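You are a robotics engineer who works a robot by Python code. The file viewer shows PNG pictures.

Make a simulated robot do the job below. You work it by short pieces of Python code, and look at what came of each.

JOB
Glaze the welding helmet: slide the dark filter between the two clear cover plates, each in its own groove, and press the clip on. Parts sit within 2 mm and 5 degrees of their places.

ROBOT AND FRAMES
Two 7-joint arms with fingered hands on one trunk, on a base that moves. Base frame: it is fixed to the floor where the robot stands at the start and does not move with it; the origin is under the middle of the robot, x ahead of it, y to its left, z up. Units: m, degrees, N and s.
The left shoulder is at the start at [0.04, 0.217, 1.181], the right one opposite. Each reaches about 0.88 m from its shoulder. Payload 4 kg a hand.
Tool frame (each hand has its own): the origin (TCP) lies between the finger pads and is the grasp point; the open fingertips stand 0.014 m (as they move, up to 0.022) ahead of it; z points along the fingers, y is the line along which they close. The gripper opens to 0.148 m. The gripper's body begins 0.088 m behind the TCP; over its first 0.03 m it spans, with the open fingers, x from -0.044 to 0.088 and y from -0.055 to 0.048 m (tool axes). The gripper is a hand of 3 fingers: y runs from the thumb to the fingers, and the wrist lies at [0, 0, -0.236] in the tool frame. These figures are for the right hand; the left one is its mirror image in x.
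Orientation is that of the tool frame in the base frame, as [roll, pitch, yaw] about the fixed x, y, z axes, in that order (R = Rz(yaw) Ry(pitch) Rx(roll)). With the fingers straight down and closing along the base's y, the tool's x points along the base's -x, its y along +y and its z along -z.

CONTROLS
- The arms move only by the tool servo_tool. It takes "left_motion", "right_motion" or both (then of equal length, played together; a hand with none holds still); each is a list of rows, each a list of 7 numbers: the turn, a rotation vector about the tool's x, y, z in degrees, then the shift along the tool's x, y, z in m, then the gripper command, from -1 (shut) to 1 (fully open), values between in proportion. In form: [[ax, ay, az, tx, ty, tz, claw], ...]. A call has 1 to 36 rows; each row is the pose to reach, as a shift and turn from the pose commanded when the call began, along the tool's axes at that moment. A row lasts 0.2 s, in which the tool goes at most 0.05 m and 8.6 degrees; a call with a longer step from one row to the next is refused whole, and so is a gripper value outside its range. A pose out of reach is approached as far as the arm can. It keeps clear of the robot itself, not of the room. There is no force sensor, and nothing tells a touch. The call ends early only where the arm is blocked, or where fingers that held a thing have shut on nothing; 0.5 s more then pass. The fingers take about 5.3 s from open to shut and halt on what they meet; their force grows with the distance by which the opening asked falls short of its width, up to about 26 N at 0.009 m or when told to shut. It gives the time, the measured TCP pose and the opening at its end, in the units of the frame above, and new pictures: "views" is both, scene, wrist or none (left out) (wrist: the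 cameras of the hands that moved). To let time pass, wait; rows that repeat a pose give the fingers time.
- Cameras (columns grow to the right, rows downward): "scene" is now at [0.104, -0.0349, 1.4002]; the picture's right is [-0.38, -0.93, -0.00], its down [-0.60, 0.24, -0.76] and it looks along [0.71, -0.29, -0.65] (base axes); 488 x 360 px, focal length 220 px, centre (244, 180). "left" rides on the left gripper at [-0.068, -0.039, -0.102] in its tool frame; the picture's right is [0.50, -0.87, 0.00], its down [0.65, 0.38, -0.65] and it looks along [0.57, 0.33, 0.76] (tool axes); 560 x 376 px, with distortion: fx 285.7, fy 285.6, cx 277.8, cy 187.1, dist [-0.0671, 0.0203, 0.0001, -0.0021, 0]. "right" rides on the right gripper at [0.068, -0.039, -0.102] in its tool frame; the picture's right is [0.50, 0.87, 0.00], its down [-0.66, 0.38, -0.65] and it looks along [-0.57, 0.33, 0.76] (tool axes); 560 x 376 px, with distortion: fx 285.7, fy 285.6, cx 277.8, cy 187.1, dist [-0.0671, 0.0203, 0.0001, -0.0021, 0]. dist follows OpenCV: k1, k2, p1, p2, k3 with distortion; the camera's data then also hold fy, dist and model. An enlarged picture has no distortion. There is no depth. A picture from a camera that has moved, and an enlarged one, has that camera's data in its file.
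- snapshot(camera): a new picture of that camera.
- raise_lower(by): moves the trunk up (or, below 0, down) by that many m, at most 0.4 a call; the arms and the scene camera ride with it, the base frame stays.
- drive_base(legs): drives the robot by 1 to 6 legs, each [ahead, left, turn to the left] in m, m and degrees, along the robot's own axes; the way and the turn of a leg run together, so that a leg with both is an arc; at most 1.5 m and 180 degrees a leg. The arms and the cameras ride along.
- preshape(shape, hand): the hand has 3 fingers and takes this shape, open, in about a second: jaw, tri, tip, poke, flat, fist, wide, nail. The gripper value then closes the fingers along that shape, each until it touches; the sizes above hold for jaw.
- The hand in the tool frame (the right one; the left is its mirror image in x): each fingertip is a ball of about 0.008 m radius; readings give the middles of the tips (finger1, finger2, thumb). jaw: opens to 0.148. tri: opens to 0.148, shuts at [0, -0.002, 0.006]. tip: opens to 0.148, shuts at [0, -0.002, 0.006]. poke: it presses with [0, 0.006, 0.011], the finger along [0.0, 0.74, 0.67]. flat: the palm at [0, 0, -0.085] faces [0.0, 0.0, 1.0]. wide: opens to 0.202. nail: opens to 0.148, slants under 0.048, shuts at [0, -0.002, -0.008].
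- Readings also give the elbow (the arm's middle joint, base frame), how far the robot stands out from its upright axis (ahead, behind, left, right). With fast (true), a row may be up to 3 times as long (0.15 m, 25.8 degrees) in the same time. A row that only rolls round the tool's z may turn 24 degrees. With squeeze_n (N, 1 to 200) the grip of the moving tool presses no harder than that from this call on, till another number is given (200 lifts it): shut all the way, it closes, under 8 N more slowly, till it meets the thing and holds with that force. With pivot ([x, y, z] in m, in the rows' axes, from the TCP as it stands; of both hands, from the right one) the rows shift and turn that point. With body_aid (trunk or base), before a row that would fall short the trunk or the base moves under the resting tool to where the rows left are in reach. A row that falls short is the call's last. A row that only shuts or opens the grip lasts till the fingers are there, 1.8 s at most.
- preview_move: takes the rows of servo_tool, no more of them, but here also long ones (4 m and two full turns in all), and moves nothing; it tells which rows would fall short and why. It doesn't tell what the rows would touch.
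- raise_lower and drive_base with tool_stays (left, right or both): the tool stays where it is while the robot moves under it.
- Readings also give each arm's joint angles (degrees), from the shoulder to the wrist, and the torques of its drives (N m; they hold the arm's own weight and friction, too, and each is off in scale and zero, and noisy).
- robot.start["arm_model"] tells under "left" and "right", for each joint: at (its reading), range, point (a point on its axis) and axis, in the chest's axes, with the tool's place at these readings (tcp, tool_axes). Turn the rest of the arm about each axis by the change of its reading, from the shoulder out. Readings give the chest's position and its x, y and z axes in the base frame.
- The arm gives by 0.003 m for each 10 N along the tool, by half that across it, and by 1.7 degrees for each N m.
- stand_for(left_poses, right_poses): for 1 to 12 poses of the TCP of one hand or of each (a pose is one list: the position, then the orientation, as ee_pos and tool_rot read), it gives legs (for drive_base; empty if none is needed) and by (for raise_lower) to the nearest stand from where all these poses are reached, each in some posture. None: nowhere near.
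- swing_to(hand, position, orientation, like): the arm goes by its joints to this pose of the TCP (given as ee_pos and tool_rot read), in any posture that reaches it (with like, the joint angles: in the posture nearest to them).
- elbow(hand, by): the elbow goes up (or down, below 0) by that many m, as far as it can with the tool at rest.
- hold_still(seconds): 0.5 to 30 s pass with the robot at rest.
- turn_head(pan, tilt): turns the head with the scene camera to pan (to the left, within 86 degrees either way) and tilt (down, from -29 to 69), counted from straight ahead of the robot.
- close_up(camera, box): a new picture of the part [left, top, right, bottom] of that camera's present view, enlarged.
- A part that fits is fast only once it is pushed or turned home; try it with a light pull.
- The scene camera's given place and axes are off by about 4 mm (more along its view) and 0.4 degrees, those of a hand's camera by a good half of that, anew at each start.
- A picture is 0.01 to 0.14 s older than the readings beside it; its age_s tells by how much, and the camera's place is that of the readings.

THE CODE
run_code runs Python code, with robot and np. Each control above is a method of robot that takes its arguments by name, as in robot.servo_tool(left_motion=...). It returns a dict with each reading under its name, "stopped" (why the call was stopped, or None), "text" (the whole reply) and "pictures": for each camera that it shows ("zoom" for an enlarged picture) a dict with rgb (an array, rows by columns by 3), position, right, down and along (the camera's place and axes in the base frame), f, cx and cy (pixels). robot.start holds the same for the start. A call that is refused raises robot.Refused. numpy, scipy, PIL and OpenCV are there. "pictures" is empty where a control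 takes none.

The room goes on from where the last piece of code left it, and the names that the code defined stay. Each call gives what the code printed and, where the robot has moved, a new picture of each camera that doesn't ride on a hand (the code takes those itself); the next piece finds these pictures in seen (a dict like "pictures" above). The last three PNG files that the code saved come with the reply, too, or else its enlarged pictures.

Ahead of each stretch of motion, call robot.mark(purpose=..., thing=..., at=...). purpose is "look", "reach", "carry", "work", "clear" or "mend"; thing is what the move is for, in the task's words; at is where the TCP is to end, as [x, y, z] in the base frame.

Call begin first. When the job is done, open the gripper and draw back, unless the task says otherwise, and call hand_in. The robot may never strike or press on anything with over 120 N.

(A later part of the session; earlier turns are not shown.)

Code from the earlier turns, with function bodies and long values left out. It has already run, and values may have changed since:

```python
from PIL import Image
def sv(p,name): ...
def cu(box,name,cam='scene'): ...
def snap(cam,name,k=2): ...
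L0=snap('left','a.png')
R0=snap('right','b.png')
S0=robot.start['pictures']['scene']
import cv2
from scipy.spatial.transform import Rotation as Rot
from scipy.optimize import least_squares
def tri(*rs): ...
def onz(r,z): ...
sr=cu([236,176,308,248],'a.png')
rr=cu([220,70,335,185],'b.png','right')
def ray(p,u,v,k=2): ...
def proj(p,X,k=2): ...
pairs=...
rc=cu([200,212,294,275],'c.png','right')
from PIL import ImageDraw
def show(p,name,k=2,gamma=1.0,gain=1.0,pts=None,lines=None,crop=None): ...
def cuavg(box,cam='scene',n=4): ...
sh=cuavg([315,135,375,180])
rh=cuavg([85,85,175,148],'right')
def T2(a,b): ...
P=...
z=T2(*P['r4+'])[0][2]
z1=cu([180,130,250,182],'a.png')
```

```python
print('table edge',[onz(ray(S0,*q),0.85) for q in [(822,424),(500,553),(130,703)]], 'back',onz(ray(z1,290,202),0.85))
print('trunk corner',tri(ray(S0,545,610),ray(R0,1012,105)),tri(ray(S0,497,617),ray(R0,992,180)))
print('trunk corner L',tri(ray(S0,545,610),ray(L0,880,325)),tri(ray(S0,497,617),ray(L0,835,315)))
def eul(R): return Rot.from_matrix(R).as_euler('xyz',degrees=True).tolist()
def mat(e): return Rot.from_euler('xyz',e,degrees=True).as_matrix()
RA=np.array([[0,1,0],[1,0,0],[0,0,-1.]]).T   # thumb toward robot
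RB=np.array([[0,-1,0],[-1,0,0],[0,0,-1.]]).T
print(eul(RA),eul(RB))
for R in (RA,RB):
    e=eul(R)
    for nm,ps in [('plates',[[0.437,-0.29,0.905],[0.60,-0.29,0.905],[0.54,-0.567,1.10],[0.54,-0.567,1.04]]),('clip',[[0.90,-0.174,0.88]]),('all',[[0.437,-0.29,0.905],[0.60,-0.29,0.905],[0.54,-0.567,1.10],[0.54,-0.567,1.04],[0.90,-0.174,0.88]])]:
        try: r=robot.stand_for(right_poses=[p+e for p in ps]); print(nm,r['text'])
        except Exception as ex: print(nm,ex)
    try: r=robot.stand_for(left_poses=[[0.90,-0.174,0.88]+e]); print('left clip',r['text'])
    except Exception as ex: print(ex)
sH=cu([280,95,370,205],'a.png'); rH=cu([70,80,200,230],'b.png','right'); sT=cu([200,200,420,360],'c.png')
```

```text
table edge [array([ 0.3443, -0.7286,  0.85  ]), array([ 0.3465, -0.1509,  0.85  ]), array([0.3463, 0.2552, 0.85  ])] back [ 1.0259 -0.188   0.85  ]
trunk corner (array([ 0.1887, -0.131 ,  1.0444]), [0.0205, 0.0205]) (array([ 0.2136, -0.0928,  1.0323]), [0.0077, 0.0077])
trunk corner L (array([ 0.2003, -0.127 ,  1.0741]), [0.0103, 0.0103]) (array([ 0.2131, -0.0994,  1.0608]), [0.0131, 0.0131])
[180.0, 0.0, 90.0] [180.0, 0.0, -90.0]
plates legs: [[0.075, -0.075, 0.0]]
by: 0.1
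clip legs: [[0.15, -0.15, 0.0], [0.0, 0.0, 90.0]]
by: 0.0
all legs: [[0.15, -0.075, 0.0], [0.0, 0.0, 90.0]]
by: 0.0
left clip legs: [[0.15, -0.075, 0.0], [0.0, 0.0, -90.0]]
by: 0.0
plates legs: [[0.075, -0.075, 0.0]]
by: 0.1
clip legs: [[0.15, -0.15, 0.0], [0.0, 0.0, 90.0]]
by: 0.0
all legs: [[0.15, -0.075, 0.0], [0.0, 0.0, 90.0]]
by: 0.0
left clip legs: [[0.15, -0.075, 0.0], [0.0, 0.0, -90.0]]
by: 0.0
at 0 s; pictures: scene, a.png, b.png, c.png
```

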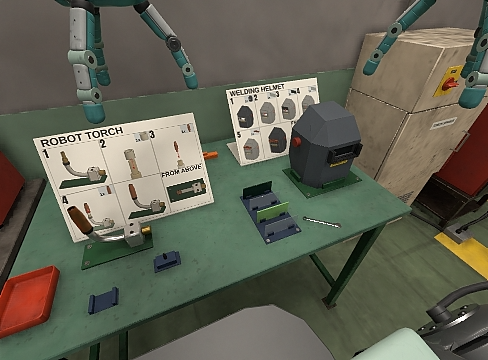

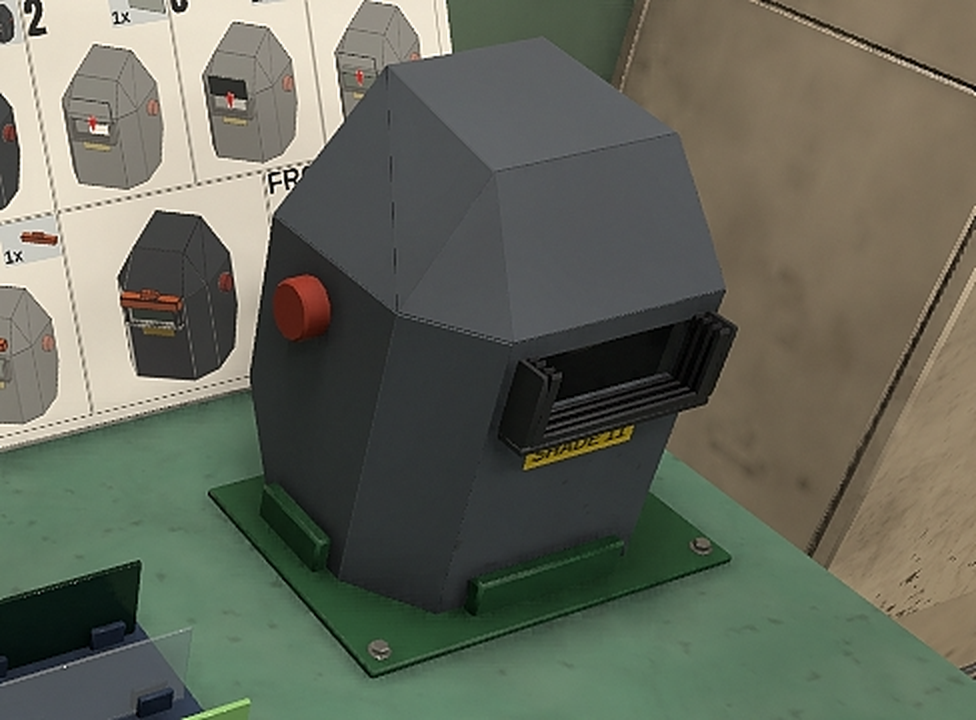

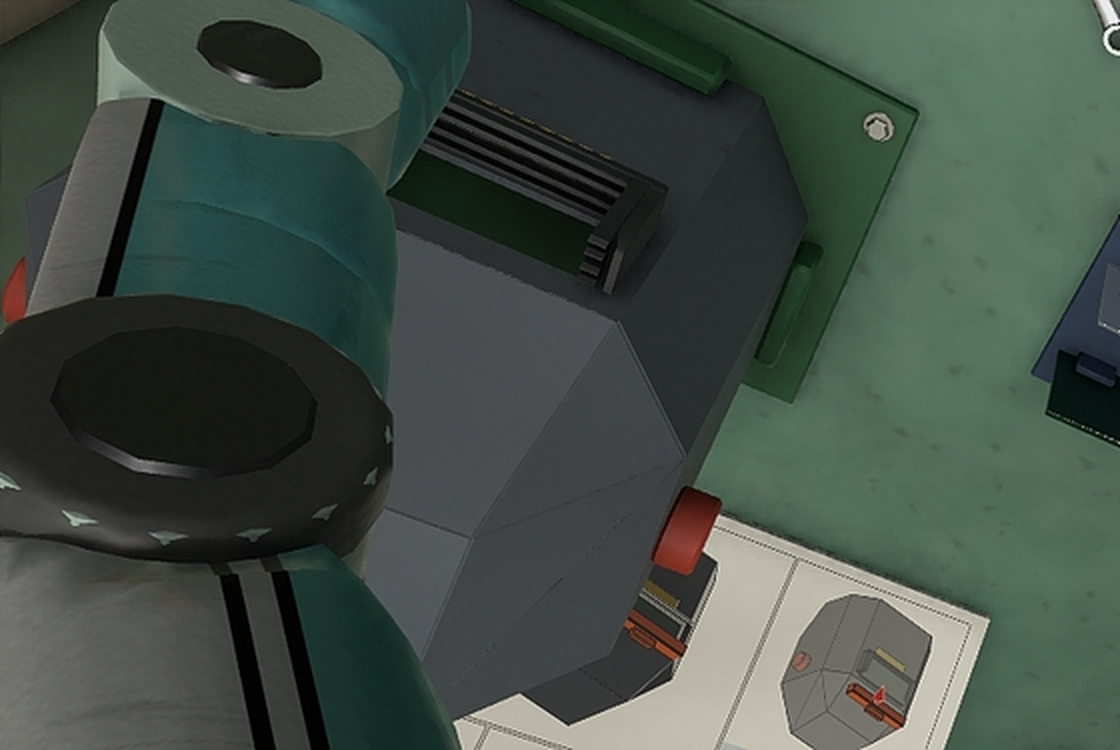

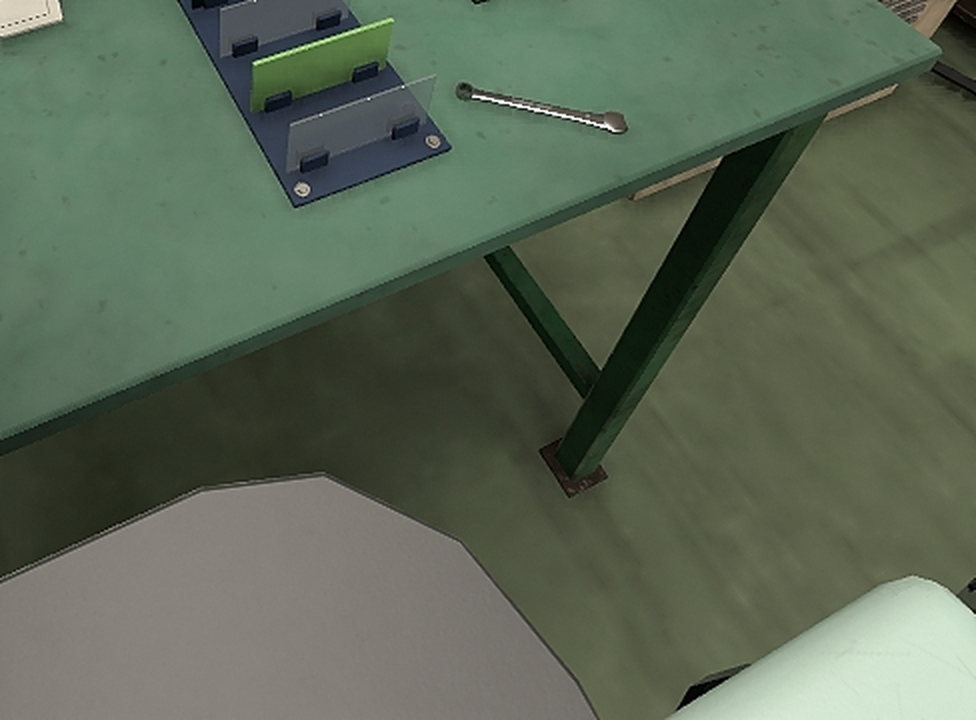

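```python
print('brow',tri(ray(sH,513,343),ray(rH,616,320)),'crest',tri(ray(sH,495,171),ray(rH,471,539)),'side',tri(ray(sH,397,313),ray(rH,684,457)))
o,d=ray(sH,389,65); print('top', o+d*(-0.515-o[1])/d[1])
AM=robot.start['arm_model']
def fk(q,hand='right',allp=False):
    m=AM[hand]; R=np.eye(3); t=np.zeros(3); pts=[]
    for i in range(7):
        p=np.array(m['point'][i]); a=np.array(m['axis'][i]); a=a/np.linalg.norm(a)
        pts.append(R@p+t)
        Ri=Rot.from_rotvec(a*np.radians(q[i]-m['at'][i])).as_matrix()
        t=t+R@(p-Ri@p); R=R@Ri
    P=R@np.array(m['tcp'])+t; RR=R@np.array(m['tool_axes']).T
    return (P,RR,np.array(pts)) if allp else (P,RR)
m=AM['right']; p=np.array(m['point'])
print(np.linalg.norm(p[3]-p[1]),np.linalg.norm(p[5]-p[3]),np.linalg.norm(np.array(m['tcp'])-p[5]))
for e in (2,10,20,30,40,60,90,120,144):
    q=list(m['at']); q[3]=e; pts=fk(q,allp=True)[2]; print(e,np.linalg.norm(pts[5]-pts[1]))
Lt=cu([250,20,490,300],'a.png','left'); Rt=cu([330,0,560,160],'b.png','right')
```

```text
brow (array([ 0.5463, -0.5029,  1.0328]), [0.0031, 0.0031]) crest (array([ 0.5969, -0.5132,  1.0959]), [0.0032, 0.0032]) side (array([ 0.5923, -0.4696,  1.0314]), [0.0029, 0.0029])
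top [ 0.6933 -0.515   1.1146]
0.366492428298321 0.27934976284221186 0.23570424264319045
2 0.6439365543401446
10 0.6458232176847207
20 0.6438379766904562
30 0.6370432377386019
40 0.6254936546540264
60 0.5885410707031024
90 0.5010234629302861
120 0.3811908016808514
144 0.26909315240833964
at 0 s; pictures: a.png, b.png
```

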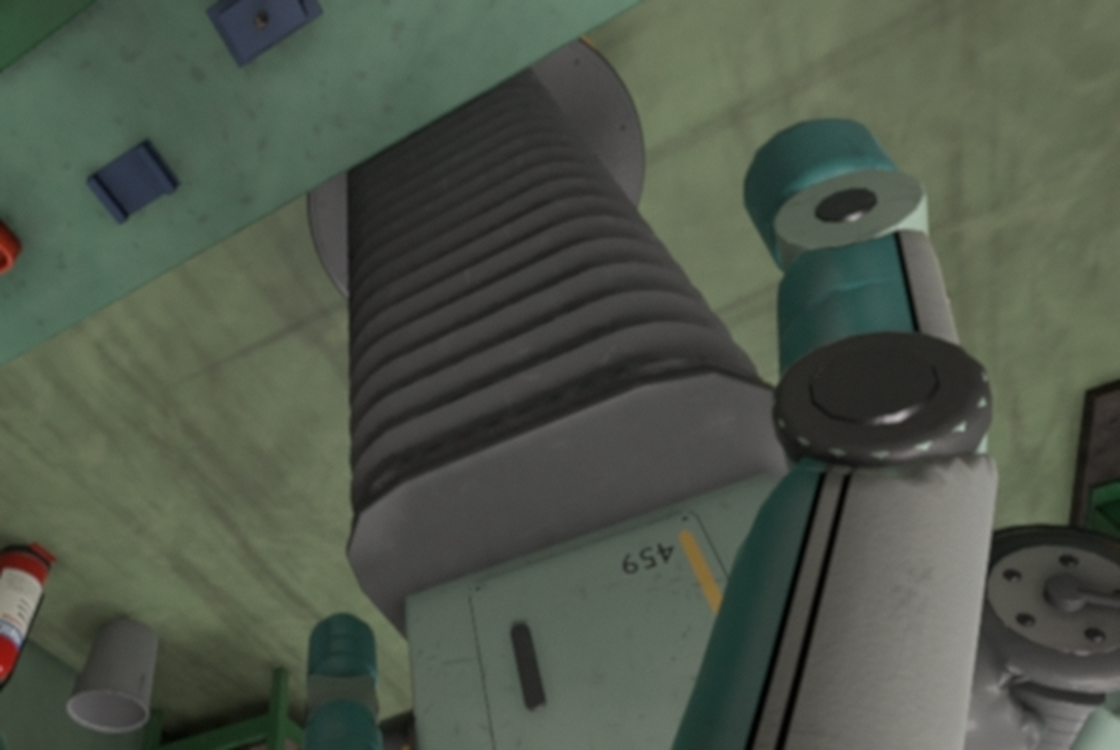

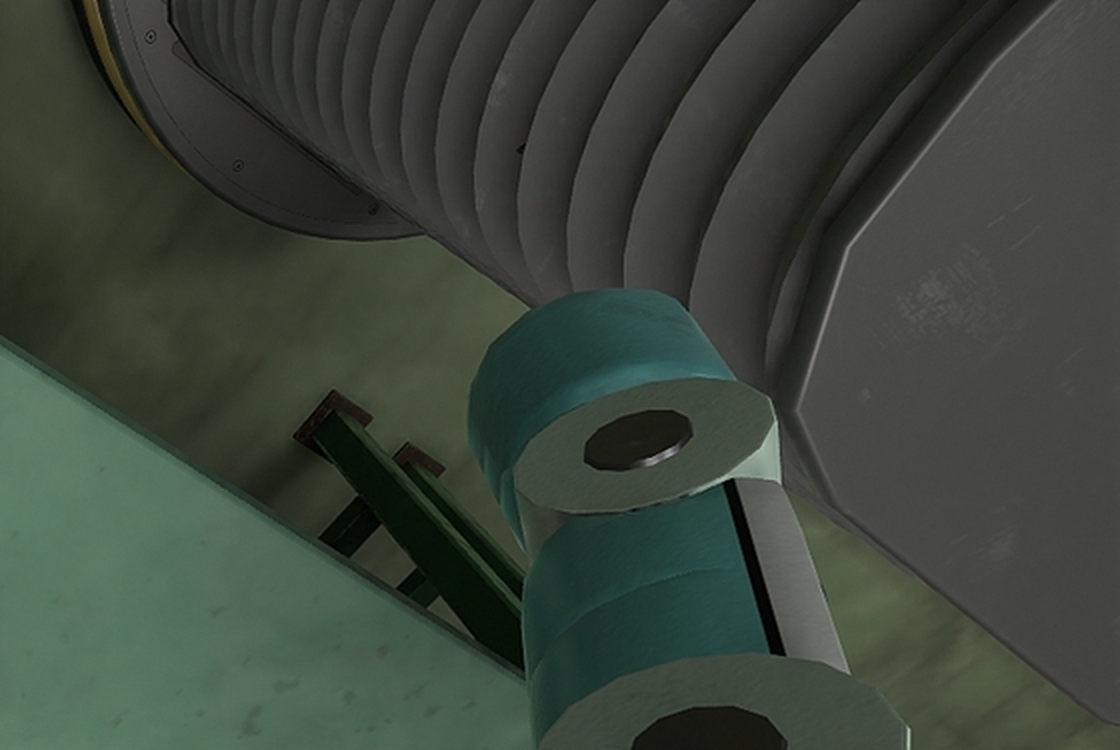

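```python
for a,b in [((200,489),(840,507)),((325,473),(795,410)),((461,541),(848,246)),((578,682),(990,65))]:
    X,e=tri(ray(sT,*a),ray(Rt,*b)); print(X,e,np.hypot(X[0],X[1]))
zz=X[2]
print([onz(ray(Lt,*q),zz) for q in [(665,372),(712,368),(405,480),(358,513),(348,555)]])
print('legs',onz(ray(sT,572,470),0),onz(ray(Rt,332,425),0),onz(ray(Rt,410,470),0))
print('cabinet',onz(ray(S0,805,437),0))
```

```text
[ 0.2162 -0.0825  1.0565] [0.0001, 0.0001] 0.23139234333382794
[ 0.2052 -0.1223  1.056 ] [0.0002, 0.0002] 0.23887846466657922
[ 0.1717 -0.1522  1.0563] [0.0002, 0.0002] 0.22942007094060704
[ 0.1297 -0.1624  1.0565] [0.0004, 0.0004] 0.20785867770325533
[array([ 0.2203, -0.0919,  1.0565]), array([ 0.2096, -0.1159,  1.0565]), array([0.219 , 0.076 , 1.0565]), array([0.2075, 0.1175, 1.0565]), array([0.1736, 0.1447, 1.0565])]
legs [ 0.3952 -0.6969  0.    ] [0.3987 0.3733 0.    ] [0.3917 0.4929 0.    ]
cabinet [ 0.6925 -1.6723  0.    ]
at 0 s; pictures: none, as the robot has not moved
```

```python
cmdP=np.array(robot.start['right_ee_pos'],float); cmdR=mat([180,0,180]); cmdG=1.0
LOG=[]
def g_of(gap): return float(np.clip(2*gap/0.148-1,-1,1))
def row(P,R,g):
    rv=Rot.from_matrix(cmdR.T@R).as_rotvec(degrees=True)
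    return [float(x) for x in (*rv,*(cmdR.T@(np.array(P)-cmdP)),g)]
def play(poses,**kw):
    global cmdP,cmdR,cmdG,last
    rows=[row(*p) for p in poses]
    r=robot.servo_tool(right_motion=rows,**kw); last=r
    cmdP,cmdR,cmdG=np.array(poses[-1][0],float),poses[-1][1],poses[-1][2]
    LOG.append((cmdP.copy(),cmdR.copy(),r))
    rep(r); return r
def rep(r):
    print('t',r['t'],'stopped',r['stopped'],'pos',r['right_ee_pos'],'rot',r['right_tool_rot'],'gap',r['right_finger_gap'])
    print('  err mm',(np.array(r['right_ee_pos'])-cmdP)*1000,'tips',r['right_fingertips'])
    print('  q',r['right_joint angles'],'tau',r['right_joint torques'],'elbow',r['right_elbow'],'chest',r['chest position'])
def curve(ctrl,n=200):
    ctrl=np.array(ctrl,float); from scipy.interpolate import BSpline
    k=min(2,len(ctrl)-1); t=np.r_[[0]*k,np.linspace(0,1,len(ctrl)-k+1),[1]*k]
    X=BSpline(t,ctrl,k)(np.linspace(0,1,n)); s=np.r_[0,np.cumsum(np.linalg.norm(np.diff(X,axis=0),axis=1))]
    return X,s
def plan(P,R=None,g=None,via=(),v=0.03,n=None):
    R=cmdR if R is None else R; g=cmdG if g is None else g
    X,s=curve([cmdP,*via,P]); rv=Rot.from_matrix(cmdR.T@R).as_rotvec()
    if n is None: n=int(max(2,np.ceil(s[-1]/v),np.ceil(np.degrees(np.linalg.norm(rv))/5.3)))
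    out=[]
    for i in range(1,n+1):
        u=i/n; f=u*u*(3-2*u)
        p=np.array([np.interp(f*s[-1],s,X[:,j]) for j in range(3)]) if s[-1]>1e-9 else X[-1]
        out.append((p,cmdR@Rot.from_rotvec(rv*f).as_matrix(),cmdG+(g-cmdG)*u))
    return out
g0=g_of(0.034)
for seq in ([([0.44,-0.29,0.97],RA,g0),([0.44,-0.29,0.905],RA,g0),([0.44,-0.29,1.0],RA,g0),([0.53,-0.567,1.10],RA,g0),([0.547,-0.567,1.09],RA,g0),([0.547,-0.567,1.045],RA,g0),([0.50,-0.45,1.09],RA,g0),([0.605,-0.29,0.905],RA,g0)],):
    r=robot.preview_move(right_motion=[row(*p) for p in seq]); print(r['text'])
```

```text
right hand would fall short: row 1, 2, 3, 4, 8 (row 1: joint 2, 7 at its end (1 is at the shoulder); short by 0.093 m and 21.0 degrees; another posture of the arm reaches the last pose; with body_aid the robot looks for a place from which the rows are in reach)
right fingertips at the last pose, as now bent (base frame): [[0.645, -0.216, 0.901], [0.645, -0.358, 0.901], [0.522, -0.287, 0.901]]
at 0 s; pictures: scene
```

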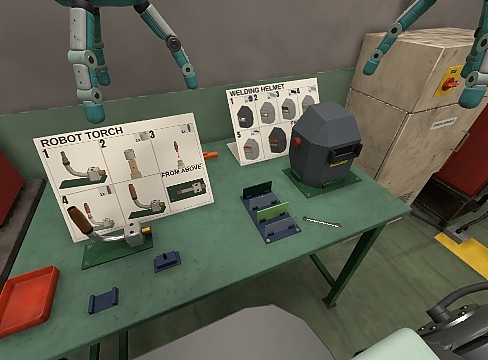

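```python
RNG=np.array(AM['right']['range'])
def ik(P,R,q0,base=(0,0,0),cz=1.1806,hand='right',w=1e-4):
    Rb=Rot.from_euler('z',base[2],degrees=True).as_matrix()
    Pc=Rb.T@(np.array(P)-np.array([base[0],base[1],cz]))-np.array([0.008,-0.004,-0.004]); Rc=Rb.T@R
    def f(q):
        p,r=fk(q,hand); return np.r_[(p-Pc)*10,Rot.from_matrix(r.T@Rc).as_rotvec()*2,w*(q-q0)]
    s=least_squares(f,np.clip(q0,RNG[:,0]+.01,RNG[:,1]-.01),bounds=(RNG[:,0],RNG[:,1]),max_nfev=60)
    pts=fk(s.x,hand,True)[2]
    return s.x,np.linalg.norm(s.fun[:6]),Rb@pts[3]+np.array([base[0],base[1],cz])
rng=np.random.default_rng(0)
def sols(P,R,n=25,**kw):
    out=[]
    for i in range(n):
        q0=rng.uniform(RNG[:,0],RNG[:,1]); q,e,el=ik(P,R,q0,w=1e-5,**kw)
        if e<2e-3: out.append((q,el))
    out.sort(key=lambda a:(a[0][5]>0,a[1][2]))
    for q,el in out: print('   ',np.round(q),np.round(el,2))
import time; t0=time.time()
for P in ([0.44,-0.29,0.905],[0.545,-0.567,1.05]):
    print(P); sols(P,RA)
print(time.time()-t0)
```

```text
[0.44, -0.29, 0.905]
    [  49.   46.  -39.  115.  141. -159.  122.] [ 0.25 -0.47  1.03]
    [  61.   53.  -58.  115.  126. -131.  103.] [ 0.25 -0.49  1.08]
    [  63.   54.  -61.  115.  125. -129.  102.] [ 0.25 -0.49  1.09]
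    [  70.   56.  -70.  115.  122. -120.   98.] [ 0.26 -0.5   1.11]
    [-60. 134.  37. 115. 117. -65.  74.] [ 0.28 -0.46  1.3 ]
    [118. -23. 139. 115. -89. -56. -60.] [ 0.35 -0.09  1.33]
    [123. -17. 147. 115. -98. -46. -59.] [ 0.35 -0.12  1.35]
    [  70.   56.  -70.  115. -140.  120. -164.] [ 0.26 -0.5   1.11]
    [  76.   57.  -78.  115. -135.  114. -160.] [ 0.26 -0.5   1.13]
    [  95.   56. -105.  115. -120.   95. -150.] [ 0.26 -0.5   1.2 ]
    [118. -23. 139. 115.  62.  56.  90.] [ 0.35 -0.09  1.33]
    [121. -20. 144. 115.  60.  50.  94.] [ 0.35 -0.11  1.34]
[0.545, -0.567, 1.05]
    [  83.   47.  -36.   44.  122. -164.   58.] [ 0.3  -0.47  1.18]
    [ 114.   51. -123.   44.  147. -112.   26.] [ 0.27 -0.48  1.27]
    [ 114.   51. -123.   44.  147. -112.   26.] [ 0.27 -0.48  1.27]
    [ -63.  131.   47.   44.  152. -108.   22.] [ 0.27 -0.48  1.28]
    [ -55.  147.   -9.   44. -164.  -90.   -4.] [ 0.3  -0.42  1.33]
    [ -55.  147.   -9.   44. -164.  -90.   -4.] [ 0.3  -0.42  1.33]
    [ -55.  147.  -10.   44. -163.  -90.   -4.] [ 0.3  -0.42  1.33]
    [ -55.  147.  -10.   44. -163.  -90.   -4.] [ 0.3  -0.42  1.33]
    [ 84.  47. -38.  44. 157. 162.  92.] [ 0.3  -0.47  1.18]
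    [ 91.  18.  61.  44.  55. 143.  65.] [ 0.38 -0.35  1.2 ]
    [  92.   52.  -65.   44. -164.  141.  114.] [ 0.28 -0.49  1.21]
    [ 92.  18.  63.  44.  54. 141.  66.] [ 0.38 -0.35  1.21]
    [ 102.   53.  -90.   44. -137.  128.  125.] [ 0.27 -0.49  1.23]
    [103.  15.  93.  44.  38. 117.  81.] [ 0.37 -0.34  1.26]
    [106.  16. 102.  44.  32. 110.  86.] [ 0.37 -0.34  1.27]
    [ 121.   46. -147.   44.  -83.  102.  133.] [ 0.27 -0.47  1.3 ]
    [-58. 135.  28.  44. -78. 100. 133.] [ 0.28 -0.46  1.3 ]
    [116.  20. 128.  44.  10.  96. 100.] [ 0.35 -0.36  1.31]
    [-55. 145.  -4.  44. -43.  90. 125.] [ 0.3  -0.43  1.33]
    [-55. 147. -10.  44. -36.  90. 123.] [ 0.3  -0.42  1.33]
3.371844530105591
at 0 s; pictures: none, as the robot has not moved
```

```python
seq=[([0.44,-0.29,0.97],RB,g0),([0.44,-0.29,0.905],RB,g0),([0.44,-0.29,1.0],RB,g0),([0.51,-0.567,1.10],RB,g0),([0.547,-0.567,1.09],RB,g0),([0.547,-0.567,1.045],RB,g0),([0.50,-0.45,1.09],RB,g0),([0.605,-0.29,0.905],RB,g0),([0.605,-0.29,1.0],RB,g0),([0.51,-0.567,1.10],RB,g0)]
r=robot.preview_move(right_motion=[row(*p) for p in seq]); print(r['text']); print(r.keys())
q=np.array(AM['right']['at'])
for p in plan([0.44,-0.29,0.97],RB)+seq:
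    q,e,el=ik(p[0],p[1],q); print(np.round(q),round(e,3),el)
```

```text
right hand would fall short: row 8, 9 (row 8: joint 1, 2 at its end (1 is at the shoulder); short by 0.048 m and 0.0 degrees; another posture of the arm reaches the last pose; with body_aid the robot looks for a place from which the rows are in reach)
right fingertips at the last pose, as now bent (base frame): [[0.468, -0.635, 1.096], [0.468, -0.493, 1.096], [0.591, -0.565, 1.096]]
dict_keys(['stopped', 'text', 'right hand would fall short', 'right fingertips at the last pose, as now bent (base frame)', 'pictures'])
[  7. 141.  13.  94. -82. 127.  57.] 0.0 [ 0.03   -0.4402  1.4706]
[  6. 140.  14.  96. -81. 125.  57.] 0.0 [ 0.0337 -0.4454  1.4666]
[  5. 138.  15.  99. -81. 122.  58.] 0.0 [ 0.0401 -0.4527  1.4604]
[  3. 136.  17. 102. -80. 118.  58.] 0.0 [ 0.0494 -0.4612  1.4527]
[  0. 134.  19. 105. -80. 114.  57.] 0.0 [ 0.0617 -0.4696  1.4439]
[ -3. 132.  21. 108. -80. 109.  57.] 0.0 [ 0.0768 -0.4769  1.4346]
[ -7. 131.  23. 111. -80. 104.  55.] 0.0 [ 0.0944 -0.4824  1.4252]
[-12. 130.  25. 114. -81.  99.  53.] 0.0 [ 0.1142 -0.4855  1.4161]
[-18. 130.  27. 116. -82.  93.  51.] 0.0 [ 0.1355 -0.4862  1.4071]
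[-23. 130.  29. 117. -83.  88.  48.] 0.0 [ 0.1577 -0.4845  1.3981]
[-29. 131.  30. 118. -84.  83.  45.] 0.0 [ 0.1798 -0.4807  1.3889]
[-34. 132.  31. 118. -85.  79.  42.] 0.0 [ 0.2008 -0.4756  1.3796]
[-39. 133.  32. 117. -86.  75.  39.] 0.0 [ 0.2197 -0.4698  1.3703]
[-43. 134.  33. 116. -87.  72.  36.] 0.0 [ 0.2354 -0.4641  1.3618]
[-46. 135.  33. 116. -88.  70.  34.] 0.0 [ 0.2474 -0.4593  1.3547]
[-48. 136.  34. 115. -89.  69.  33.] 0.0 [ 0.2549 -0.4559  1.3499]
[-48. 136.  34. 115. -89.  68.  32.] 0.0 [ 0.2576 -0.4547  1.3482]
[-48. 136.  34. 115. -89.  68.  32.] 0.0 [ 0.2576 -0.4547  1.3482]
[-57. 137.  33. 115. -95.  60.  39.] 0.0 [ 0.2827 -0.4524  1.3123]
[-45. 136.  35. 114. -87.  73.  29.] 0.0 [ 0.2462 -0.4561  1.3605]
[-46. 132.  25.  53. -84. 104. -45.] 0.0 [ 0.2354 -0.4792  1.3387]
[-57. 137.  28.  37. -80. 108. -54.] 0.0 [ 0.2836 -0.4508  1.3136]
[-59. 135.  30.  44. -80. 100. -47.] 0.0 [ 0.2779 -0.4643  1.2983]
[-40. 131.  31.  81. -86.  96. -17.] 0.0 [ 0.2162 -0.4798  1.3595]
[-66. 147.  37.  81. -76.  61.  13.] 0.287 [ 0.3345 -0.3982  1.2897]
[-66. 147.  52.  71. -88.  88.   2.] 0.061 [ 0.335  -0.3933  1.2962]
[-48. 129.  35.  53. -94. 109. -45.] 0.0 [ 0.233  -0.4888  1.3247]
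at 0 s; pictures: scene
```

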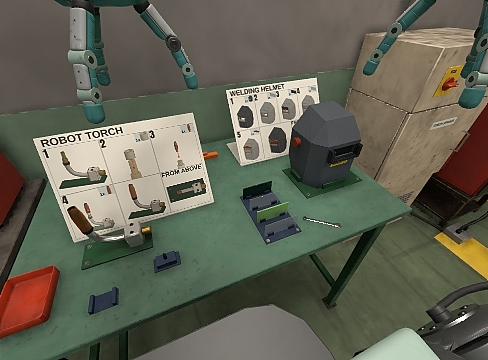

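```python
qn=np.array([95,56,-105,115,-120,95,30.])
qa,e,el=ik([0.42,-0.32,1.08],RB,qn); print(qa,e,el)
q=qa
for p in seq:
    q,e,el=ik(p[0],p[1],q); print(np.round(q),round(e,3),el)
q0=np.array(AM['right']['at'])
for u in np.linspace(0,1,11):
    P,R,pts=fk(q0+(qa-q0)*u,allp=True); print(round(u,1),P+[0,0,1.18],R[:,2],pts[3]+[0,0,1.18])
```

```text
[ 119.4804   59.8799 -102.8879  112.6878 -111.5643  118.6299   12.0387] 1.4813053036262436e-05 [ 0.2207 -0.5157  1.2799]
[ 103.   57. -103.  115. -116.  103.   25.] 0.0 [ 0.2573 -0.5032  1.228 ]
[  95.   56. -104.  115. -120.   96.   29.] 0.0 [ 0.2626 -0.5025  1.1948]
[ 107.   56. -102.  114. -114.  107.   23.] 0.0 [ 0.255  -0.5022  1.2431]
[ 122.   56. -120.   53. -116.  122.  -48.] 0.0 [ 0.2333 -0.5038  1.2908]
[ 115.   48. -119.   37. -114.  121.  -55.] 0.0 [ 0.2801 -0.4687  1.2832]
[ 111.   52. -116.   44. -112.  114.  -48.] 0.0 [ 0.2721 -0.4839  1.2603]
[ 121.   59. -112.   81. -117.  121.  -22.] 0.0 [ 0.2244 -0.5121  1.2839]
[  91.   36. -101.   69. -115.   98.    2.] 0.0 [ 0.3482 -0.4068  1.1845]
[ 102.   36. -102.   68. -113.  108.   -3.] 0.0 [ 0.344  -0.4046  1.2406]
[ 122.   56. -119.   53. -118.  123.  -49.] 0.0 [ 0.2336 -0.5043  1.2888]
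0.0 [ 0.2933 -0.3989  1.3173] [ 0.0058 -0.0006 -1.    ] [ 0.0277 -0.4384  1.4714]
0.1 [ 0.2627 -0.456   1.2875] [ 0.0633  0.0999 -0.993 ] [-0.0153 -0.4811  1.4276]
0.2 [ 0.2446 -0.4916  1.2411] [ 0.1006  0.2084 -0.9729] [-0.0401 -0.5171  1.3736]
0.3 [ 0.2435 -0.5047  1.1877] [ 0.1132  0.3128 -0.9431] [-0.0443 -0.5457  1.3163]
0.4 [ 0.2585 -0.497   1.1375] [ 0.0988  0.3992 -0.9115] [-0.0284 -0.5659  1.2633]
0.5 [ 0.2849 -0.4725  1.0975] [ 0.0605  0.4534 -0.8893] [ 0.0048 -0.5776  1.2212]
0.6 [ 0.3163 -0.4372  1.0713] [ 0.0091  0.4634 -0.8861] [ 0.0501 -0.5806  1.1952]
0.7 [ 0.3469 -0.3978  1.0589] [-0.0386  0.4219 -0.9059] [ 0.1012 -0.5752  1.1886]
0.8 [ 0.3734 -0.3608  1.058 ] [-0.064   0.3268 -0.9429] [ 0.1509 -0.5621  1.2018]
0.9 [ 0.3949 -0.3322  1.0665] [-0.0527  0.1828 -0.9818] [ 0.1926 -0.542   1.2333]
1.0 [ 0.412  -0.316   1.0834] [ 0.  0. -1.] [ 0.2207 -0.5157  1.2793]
at 0 s; pictures: none, as the robot has not moved
```

```python
def look(cam,X,z=6,n=3):
    p=robot.snapshot(camera=cam)['pictures'][cam]; h,w=p['rgb'].shape[:2]
    u,v=proj(p,np.array(X,float),1)[0]+.5
    hw,hh=w/z/2,h/z/2; u=np.clip(u,hw,w-hw); v=np.clip(v,hh,h-hh)
    return cuavg([u-hw,v-hh,u+hw,v+hh],cam,n)
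LM={'boltL':[0.421,-0.2404,0.8566],'boltR':[0.4209,-0.3398,0.8577],'hbolt':[0.5337,-0.457,0.861],'hbolt2':[0.5337,-0.677,0.861],'gTL':[0.4924,-0.2364,0.9047],'gTR':[0.4914,-0.3436,0.9062],'ribL':[0.536,-0.516,1.023],'ribR':[0.536,-0.62,1.023]}
CAL={}
def grab(tag,cam,names): 
    for nme in names: CAL[(tag,cam,nme)]=look(cam,LM[nme])
grab(0,'right',['boltL','boltR','hbolt','gTL','gTR','ribL']); grab(0,'scene',list(LM))
READ={0:robot.start}
robot.mark(purpose='reach',thing='clear cover plate',at=[0.435,-0.29,0.91])
r=robot.swing_to(hand='right',position=[0.42,-0.32,1.08],orientation=[180,0,-90],like=[float(x) for x in qa])
cmdP=np.array([0.42,-0.32,1.08]); cmdR=RB.copy(); rep(r); READ[1]=r; last=r
R1=snap('right','a.png')
def rel(r,p):
    R=mat(r['right_tool_rot']); P=np.array(r['right_ee_pos'])
    print(R.T@(p['position']-P),R.T@p['right'],R.T@p['along'])
rel(robot.start,R0); rel(r,R1)
```

```text
t 5.3 stopped None pos [0.4189, -0.3197, 1.0785] rot [179.8, 0.4, -90.0] gap 0.1478
  err mm [-1.1  0.3 -1.5] tips [[0.0712, 0.0408, 0.0061], [-0.071, 0.0407, 0.0059], [-0.0004, -0.0821, 0.0058]]
  q [118.4, 60.1, -101.2, 112.7, -112.4, 119.7, 11.7] tau [19.21, -5.44, 8.97, -1.13, 0.04, 0.12, 0.01] elbow [0.2281, -0.5209, 1.2762] chest [0.0052, -0.0021, 1.1796]
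[ 0.0684 -0.0377 -0.1016] [ 0.501   0.8654 -0.0009] [-0.5644  0.3275  0.7577]
[ 0.0665 -0.0386 -0.1017] [ 0.4992  0.8665 -0.0003] [-0.5662  0.3264  0.7568]
at 5 s; pictures: scene, a.png
```

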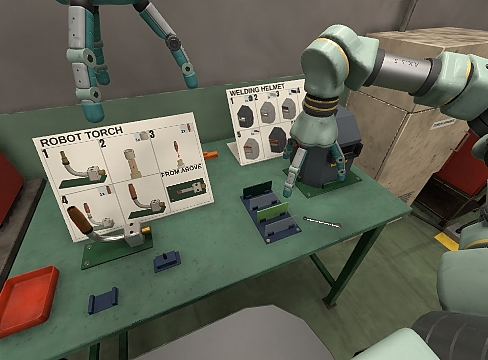

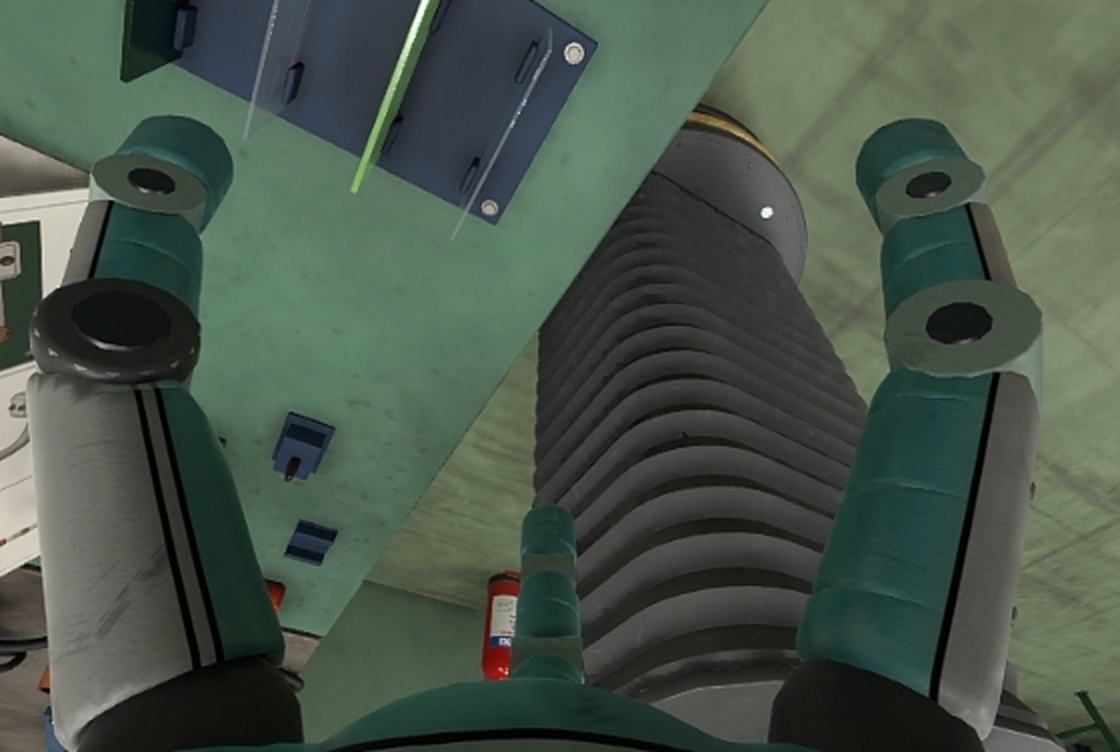

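```python
cr=np.array([0.5,0.8660,0]); ca=np.array([-0.5662,0.3269,0.7567]); ca/=np.linalg.norm(ca); cr/=np.linalg.norm(cr); cd=np.cross(ca,cr)
RC=np.stack([cr,cd,ca],1); TC=np.array([0.0676,-0.039,-0.102])
def camR(p):
    M=np.stack([p['right'],p['down'],p['along']],1); u,s,vt=np.linalg.svd(M); return u@vt
def tcp_from(p):
    R=camR(p)@RC.T; return np.array(p['position'])-R@TC,R
for p in (R0,R1):
    P,R=tcp_from(p); print(P,np.round(eul(R),2))
print(seen['scene']['position'],seen['scene']['along'],S0['position'],S0['along'])
grab(1,'right',['boltL','boltR','gTL']); grab(1,'scene',['boltL','boltR','hbolt','gTL','gTR'])
r1=cuavg([150,0,320,130],'right'); show(r1,'a.png')
r1b=cuavg([50,0,220,110],'right'); show(r1b,'b.png')
def sheet(keys,name,half=40,k=4,cols=4):
    ims=[]
    for key in keys:
        p=CAL[key]; u,v=np.round(proj(p,LM[key[2]],1)[0]).astype(int)
        im=Image.fromarray(np.clip(p['rgb'],0,255).astype(np.uint8)).crop((u-half,v-half,u+half,v+half)).resize((2*half*k,)*2,Image.BICUBIC)
        ImageDraw.Draw(im).text((2,2),str(key),fill=(255,255,0)); ims.append(im)
    W=2*half*k; out=Image.new('RGB',(W*cols,W*((len(ims)+cols-1)//cols)))
    for i,im in enumerate(ims): out.paste(im,(W*(i%cols),W*(i//cols)))
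    out.save(name)
    def back(i,x,y):
        p=CAL[keys[i]]; u,v=np.round(proj(p,LM[keys[i][2]],1)[0]).astype(int)
        return ((x-W*(i%cols)+.5)/k-.5+u-half,(y-W*(i//cols)+.5)/k-.5+v-half)
    return back
keysA=[k for k in CAL if 'bolt' in k[2]]; print(keysA); backA=sheet(keysA,'c.png',half=50,k=3)
```

```text
[ 0.3004 -0.4029  1.3126] [179.8   -0.1  179.97]
[ 0.4186 -0.3186  1.0782] [179.8    0.38 -90.05]
[ 0.1052 -0.0349  1.3992] [ 0.7059 -0.2884 -0.6469] [ 0.104  -0.0349  1.4002] [ 0.7065 -0.2884 -0.6463]
[(0, 'right', 'boltL'), (0, 'right', 'boltR'), (0, 'right', 'hbolt'), (0, 'scene', 'boltL'), (0, 'scene', 'boltR'), (0, 'scene', 'hbolt'), (0, 'scene', 'hbolt2'), (1, 'right', 'boltL'), (1, 'right', 'boltR'), (1, 'scene', 'boltL'), (1, 'scene', 'boltR'), (1, 'scene', 'hbolt')]
at 5 s; pictures: a.png, b.png, c.png
```

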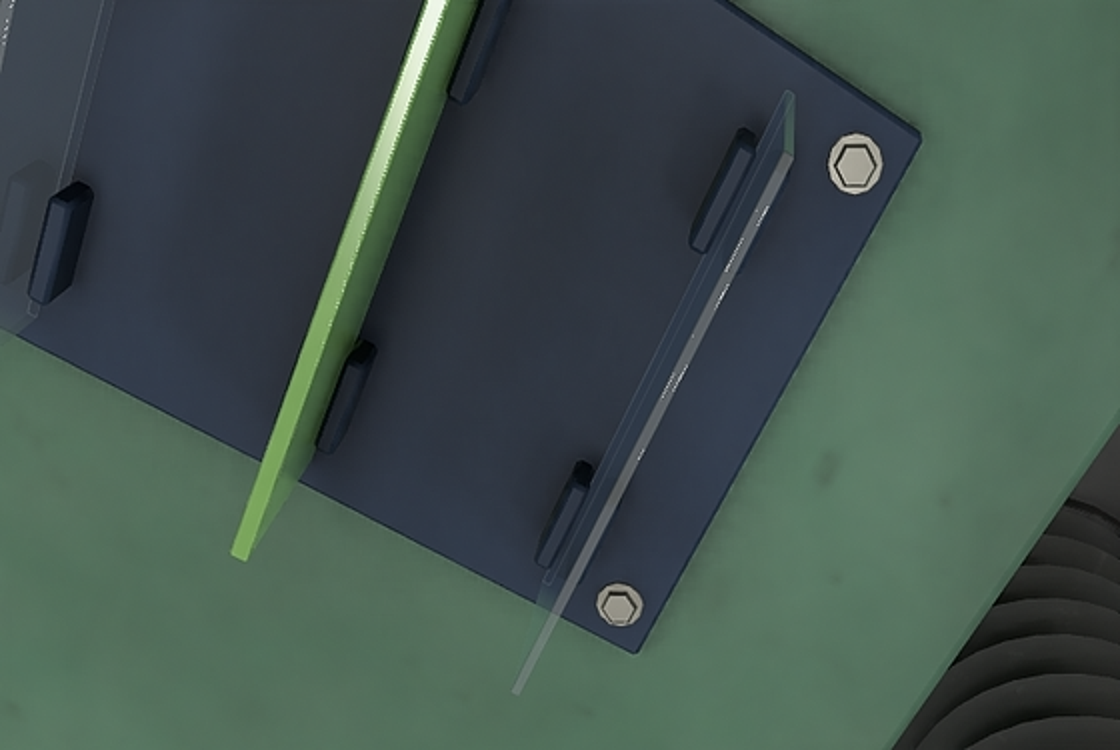

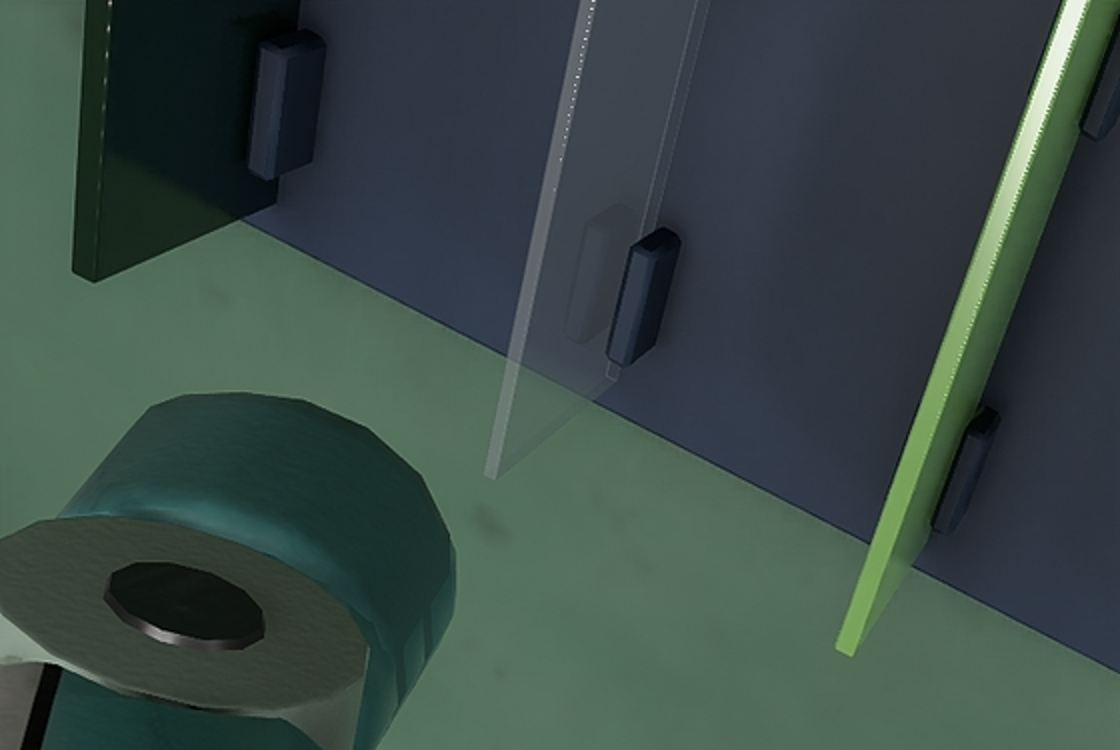

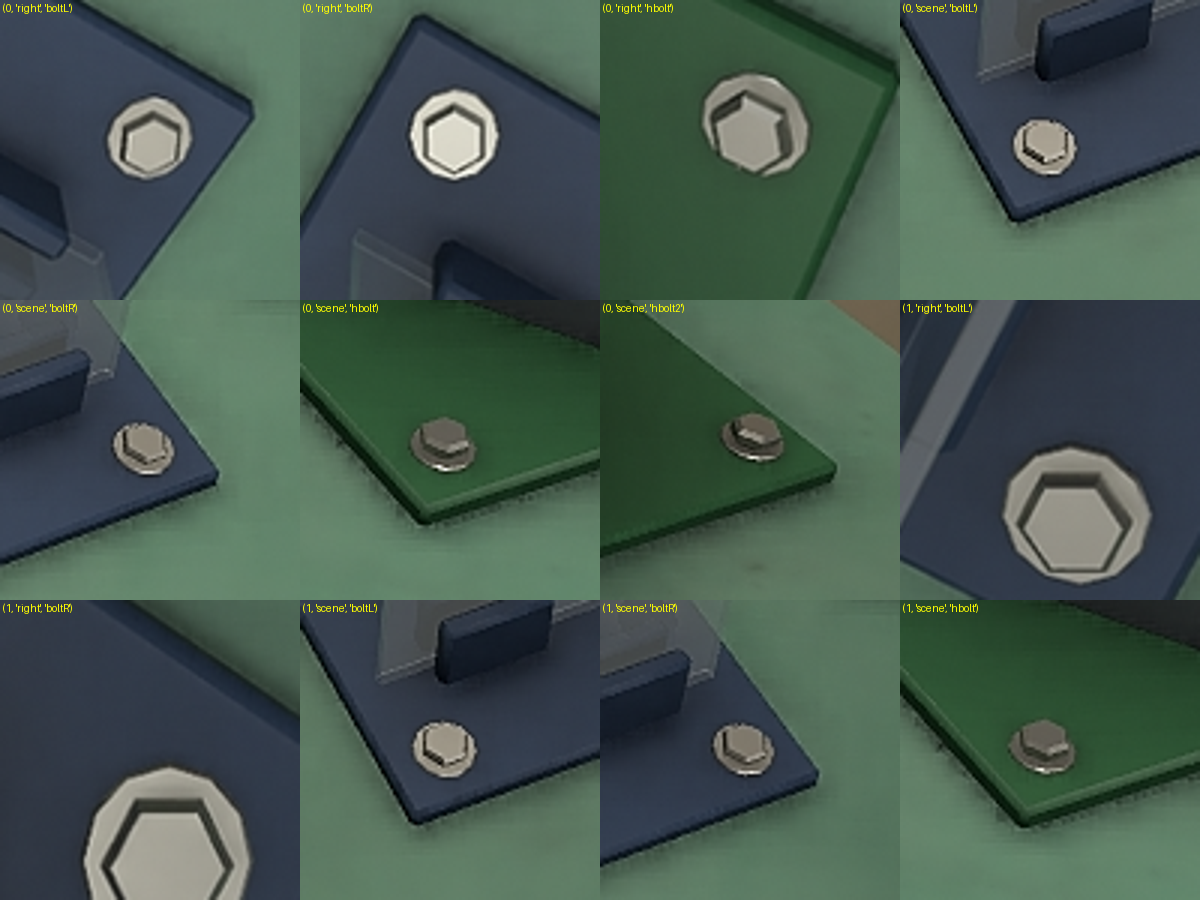

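```python
OBS=[]  # (cam, pic, name, u, v) with k=1 pixel coords
def add(cam,p,name,u,v,k=2,off=(0,0),s=1.0): OBS.append((cam,p,name,(u+off[0]+.5)/k-.5,(v+off[1]+.5)/k-.5,s))
for i,xy in enumerate([(151,144),(454,141),(747,139),(1046,142),(145,442),(445,433),(757,428),(1075,528),(167,867),(446,743),(746,742),(1045,735)]):
    u,v=backA(i,*xy); key=keysA[i]; add(key[1],CAL[key],key[2],u,v,1,s=0.5)
for k in ['p1TL','p1TR','p1BL','p1BR','gTL','gTR','p2TL','p2TR','dTL','dTR','dBL','dBR','wrench']:
    add('scene',sr,k,*pairs[k][0]); add('right',rr,k,*pairs[k][1])
PP={'r4+':((346,451),(441,541)),'r4-':((394,439),(352,505)),'r4c+':((354,477),(454,508)),'r4c-':((399,467),(372,474)),
'r3+':((311,426),(423,600)),'r3-':((358,415),(336,563)),'r2+':((268,393),(402,668)),'r2-':((316,382),(316,632)),'r1+':((236,369),(386,724)),'r1-':((282,361),(301,688)),
'wallback_out':((188,380),(465,757)),'wallback_in':((210,375),(428,742)),'brow':((160,303),(497,884)),'r4b+':((250,805),(648,240))}
for k,(a,b) in PP.items(): add('scene',sh,k,*a,k=4,off=(300,100)); add('right',rh,k,*b,k=4,off=(1000,500))
for k,a in {'p1TL':(515,693),'p1TR':(788,155),'p1BL':(547,583),'p1BR':(790,92),'gTL':(238,558),'p2BL':(32,316)}.items(): add('right',r1,k,*a)
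for k,a in {'dTL':(84,277),'dBL':(277,204),'p2TL':(490,477),'gTL':(844,653),'p2BL':(611,378)}.items(): add('right',r1b,k,*a)
add('scene',sr,'p2BL',263,346); add('right',rr,'p2BL',613,530)
add('scene',z1,'clipA',527,381); add('right',rc,'clipA',347,239); add('scene',z1,'clipB',509,298); add('right',rc,'clipB',304,334)
add('scene',sH,'crest',495,171); add('right',rH,'crest',471,539)
for i,(a,b) in enumerate([((325,473),(795,410)),((461,541),(848,246))]): add('scene',sT,'tr%d'%i,*a,s=3); add('right',Rt,'tr%d'%i,*b,s=3)
COR={'scene':np.zeros(7),'right':np.zeros(7)}
def fix(p,cam,c=None):
    c=COR[cam] if c is None else c
    R=camR(p); q=dict(p); q['position']=np.array(p['position'])+R@c[:3]*1e-3
    R=R@Rot.from_rotvec(np.radians(c[3:6])).as_matrix(); q['right'],q['down'],q['along']=R.T
    q['f']=p['f']*(1+c[6]/100)
    if 'fy' in p: q['fy']=p['fy']*(1+c[6]/100)
    return q
SIG={'scene':np.array([2.5,2.5,4,.25,.25,.25,.1]),'right':np.array([1.5,1.5,2,.15,.15,.15,.1])}
EQ=[(2,['boltL','boltR']),(2,['hbolt','hbolt2']),(2,['p1TL','p1TR','gTL','gTR','p2TL','p2TR','dTL','dTR']),(2,['p1BL','p1BR','p2BL','dBL','dBR'])]
def BA(verbose=True):
    global PT
    names=sorted({o[2] for o in OBS}); X0=[]
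    for nme in names:
        rs=[ray(fix(o[1],o[0]),o[3],o[4],1) for o in OBS if o[2]==nme]
        X0.append(tri(*rs)[0] if np.ptp([r[0] for r in rs],axis=0).max()>0.01 else rs[0][0]+rs[0][1]*0.8)
    ix={n:i for i,n in enumerate(names)}
    Rs=np.array([camR(o[1]) for o in OBS]); Cs=np.array([o[1]['position'] for o in OBS]); F=np.array([o[1]['f'] for o in OBS])
    UV=np.array([[o[3]+.5-o[1]['cx'],o[4]+.5-o[1]['cy']] for o in OBS]); S=np.array([o[5] for o in OBS]); I=np.array([ix[o[2]] for o in OBS]); K=np.array([0 if o[0]=='scene' else 1 for o in OBS])
    def res(x):
        c=x[:14].reshape(2,7); X=x[14:].reshape(-1,3)*1e-3
        Y=np.einsum('nji,nj->ni',Rs,X[I]-Cs)-c[K,:3]*1e-3
        Y=np.einsum('nji,nj->ni',Rot.from_rotvec(np.radians(c[:,3:6])).as_matrix()[K],Y)
        sg=np.hypot(S*0.7,F*0.0001/Y[:,2])
        e=(Y[:,:2]/Y[:,2:]*(F*(1+c[K,6]/100))[:,None]-UV)/sg[:,None]
        out=[e.ravel(),c[0]/SIG['scene'],c[1]/SIG['right']]
        for ax,ns in EQ:
            v=np.array([X[ix[n],ax] for n in ns if n in ix]); out.append((v-v.mean())/1e-4)
        return np.concatenate(out)
    s=least_squares(res,np.r_[COR['scene'],COR['right'],np.ravel(X0)*1e3],loss='soft_l1',f_scale=2)
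    COR['scene'],COR['right']=s.x[:7],s.x[7:14]; sd=np.sqrt(np.diag(np.linalg.pinv(s.jac.T@s.jac)))
    PT=dict(zip(names,s.x[14:].reshape(-1,3)*1e-3))
    print('scene',COR['scene'],sd[:7]); print('right',COR['right'],sd[7:14])
    e=s.fun[:2*len(OBS)].reshape(-1,2); print('rms',np.sqrt((e**2).mean()),[(OBS[i][0],OBS[i][2],np.round(e[i],1)) for i in range(len(OBS)) if np.abs(e[i]).max()>2.5])
    if verbose:
        for i,n in enumerate(names):
            if verbose is True or n in verbose: print(n,PT[n],np.round(sd[14+3*i:17+3*i],1))
BA()
for p,a,b in [(r1,(511,691),(519,695)),(r1,(782,152),(794,158)),(r1b,(484,474),(496,479)),(r1b,(72,271),(96,283)),(r1b,(835,649),(853,657))]:
    q=fix(p,'right'); print(np.linalg.norm(onz(ray(q,*a),PT['p1TL'][2])-onz(ray(q,*b),PT['p1TL'][2])))
```

```text
scene [ 0.4645  4.9013 -0.6091 -0.0584  0.1593  0.3499 -0.0101] [1.3996 1.9246 1.9    0.1262 0.1339 0.1148 0.0972]
right [ 1.2622 -0.3478 -3.6177  0.1003  0.2021 -0.0136 -0.0072] [0.9395 1.2661 1.6672 0.0801 0.1277 0.1175 0.0969]
rms 0.4430339187047568 []
boltL [ 0.4162 -0.2387  0.8558] [0.4 0.5 2.2]
boltR [ 0.4162 -0.3383  0.8557] [0.4 0.4 2.2]
brow [ 0.5425 -0.5028  1.0295] [0.8 0.8 2.1]
clipA [ 0.8812 -0.2325  0.8499] [2.2 1.4 2.7]
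clipB [ 0.8991 -0.234   0.8693] [2.2 1.5 2.6]
crest [ 0.5926 -0.5132  1.0938] [1.3 1.  2.2]
dBL [ 0.5949 -0.2353  0.8536] [0.9 0.8 2.2]
dBR [ 0.5949 -0.3426  0.8536] [0.9 0.8 2.2]
dTL [ 0.5964 -0.2355  0.9039] [0.9 0.8 2.1]
dTR [ 0.5962 -0.3427  0.9039] [0.9 0.8 2.1]
gTL [ 0.4871 -0.235   0.9039] [0.6 0.7 2.1]
gTR [ 0.4869 -0.3424  0.9039] [0.6 0.6 2.1]
hbolt [ 0.5302 -0.4566  0.8589] [0.7 0.7 2.3]
hbolt2 [ 0.5296 -0.6802  0.8589] [1.1 1.2 2.3]
p1BL [ 0.4321 -0.2352  0.8536] [0.5 0.6 2.2]
p1BR [ 0.4318 -0.3423  0.8536] [0.4 0.5 2.2]
p1TL [ 0.4325 -0.2351  0.904 ] [0.5 0.6 2.1]
p1TR [ 0.4323 -0.342   0.904 ] [0.5 0.5 2.1]
p2BL [ 0.5417 -0.2353  0.8536] [0.7 0.7 2.2]
p2TL [ 0.5417 -0.2354  0.9039] [0.8 0.7 2.1]
p2TR [ 0.5416 -0.3425  0.9039] [0.7 0.7 2.1]
r1+ [ 0.5412 -0.514   1.0198] [0.8 0.8 2.1]
r1- [ 0.5414 -0.5198  1.0193] [0.9 0.8 2.1]
r2+ [ 0.5363 -0.5141  1.0197] [0.8 0.8 2.1]
r2- [ 0.5363 -0.5198  1.0197] [0.8 0.8 2.1]
r3+ [ 0.5301 -0.514   1.0197] [0.8 0.8 2.1]
r3- [ 0.5302 -0.5199  1.0195] [0.8 0.8 2.1]
r4+ [ 0.5249 -0.514   1.0198] [0.8 0.8 2.1]
r4- [ 0.525  -0.5199  1.0197] [0.8 0.8 2.1]
r4b+ [ 0.523  -0.5141  0.9786] [0.8 0.8 2.2]
r4c+ [ 0.5232 -0.5142  1.0178] [0.8 0.8 2.1]
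r4c- [ 0.5233 -0.5196  1.0177] [0.8 0.8 2.1]
tr0 [ 0.2001 -0.1199  1.0565] [1.  1.4 2.6]
tr1 [ 0.1666 -0.1494  1.0563] [0.9 1.3 2.5]
wallback_in [ 0.5414 -0.5112  1.0196] [0.8 0.8 2.1]
wallback_out [ 0.5415 -0.5087  1.0194] [0.8 0.8 2.1]
wrench [ 0.4453 -0.384   0.855 ] [0.7 0.6 2.4]
0.0016874384347853135
0.0020416852104577082
0.0017155257543774235
0.0030188592281145668
0.0029266784806303947
at 5 s; pictures: none, as the robot has not moved
```

```python
r=play(plan([0.430,-0.289,0.94],RB,g_of(0.030),via=[[0.43,-0.289,1.0]],n=21)); READ[2]=r
R2=snap('right','a.png'); P,R=tcp_from(R2); print(P,np.round(eul(R),2))
s2=look('scene',[0.43,-0.29,0.95],3); show(s2,'b.png')
```

```text
t 10.4 stopped None pos [0.4303, -0.2887, 0.9403] rot [179.8, 0.4, -90.0] gap 0.0279
  err mm [0.3 0.3 0.3] tips [[0.0133, 0.0072, 0.0039], [-0.0143, 0.008, 0.003], [-0.0003, -0.0203, 0.0039]]
  q [98.0, 57.9, -100.9, 117.5, -119.4, 101.4, 27.8] tau [19.76, -1.54, 8.96, 0.19, -0.11, -0.03, -0.01] elbow [0.2585, -0.5116, 1.2064] chest [0.0053, -0.002, 1.1796]
[ 0.4288 -0.289   0.9396] [179.81   0.42 -90.09]
at 10 s; pictures: scene, a.png, b.png
```

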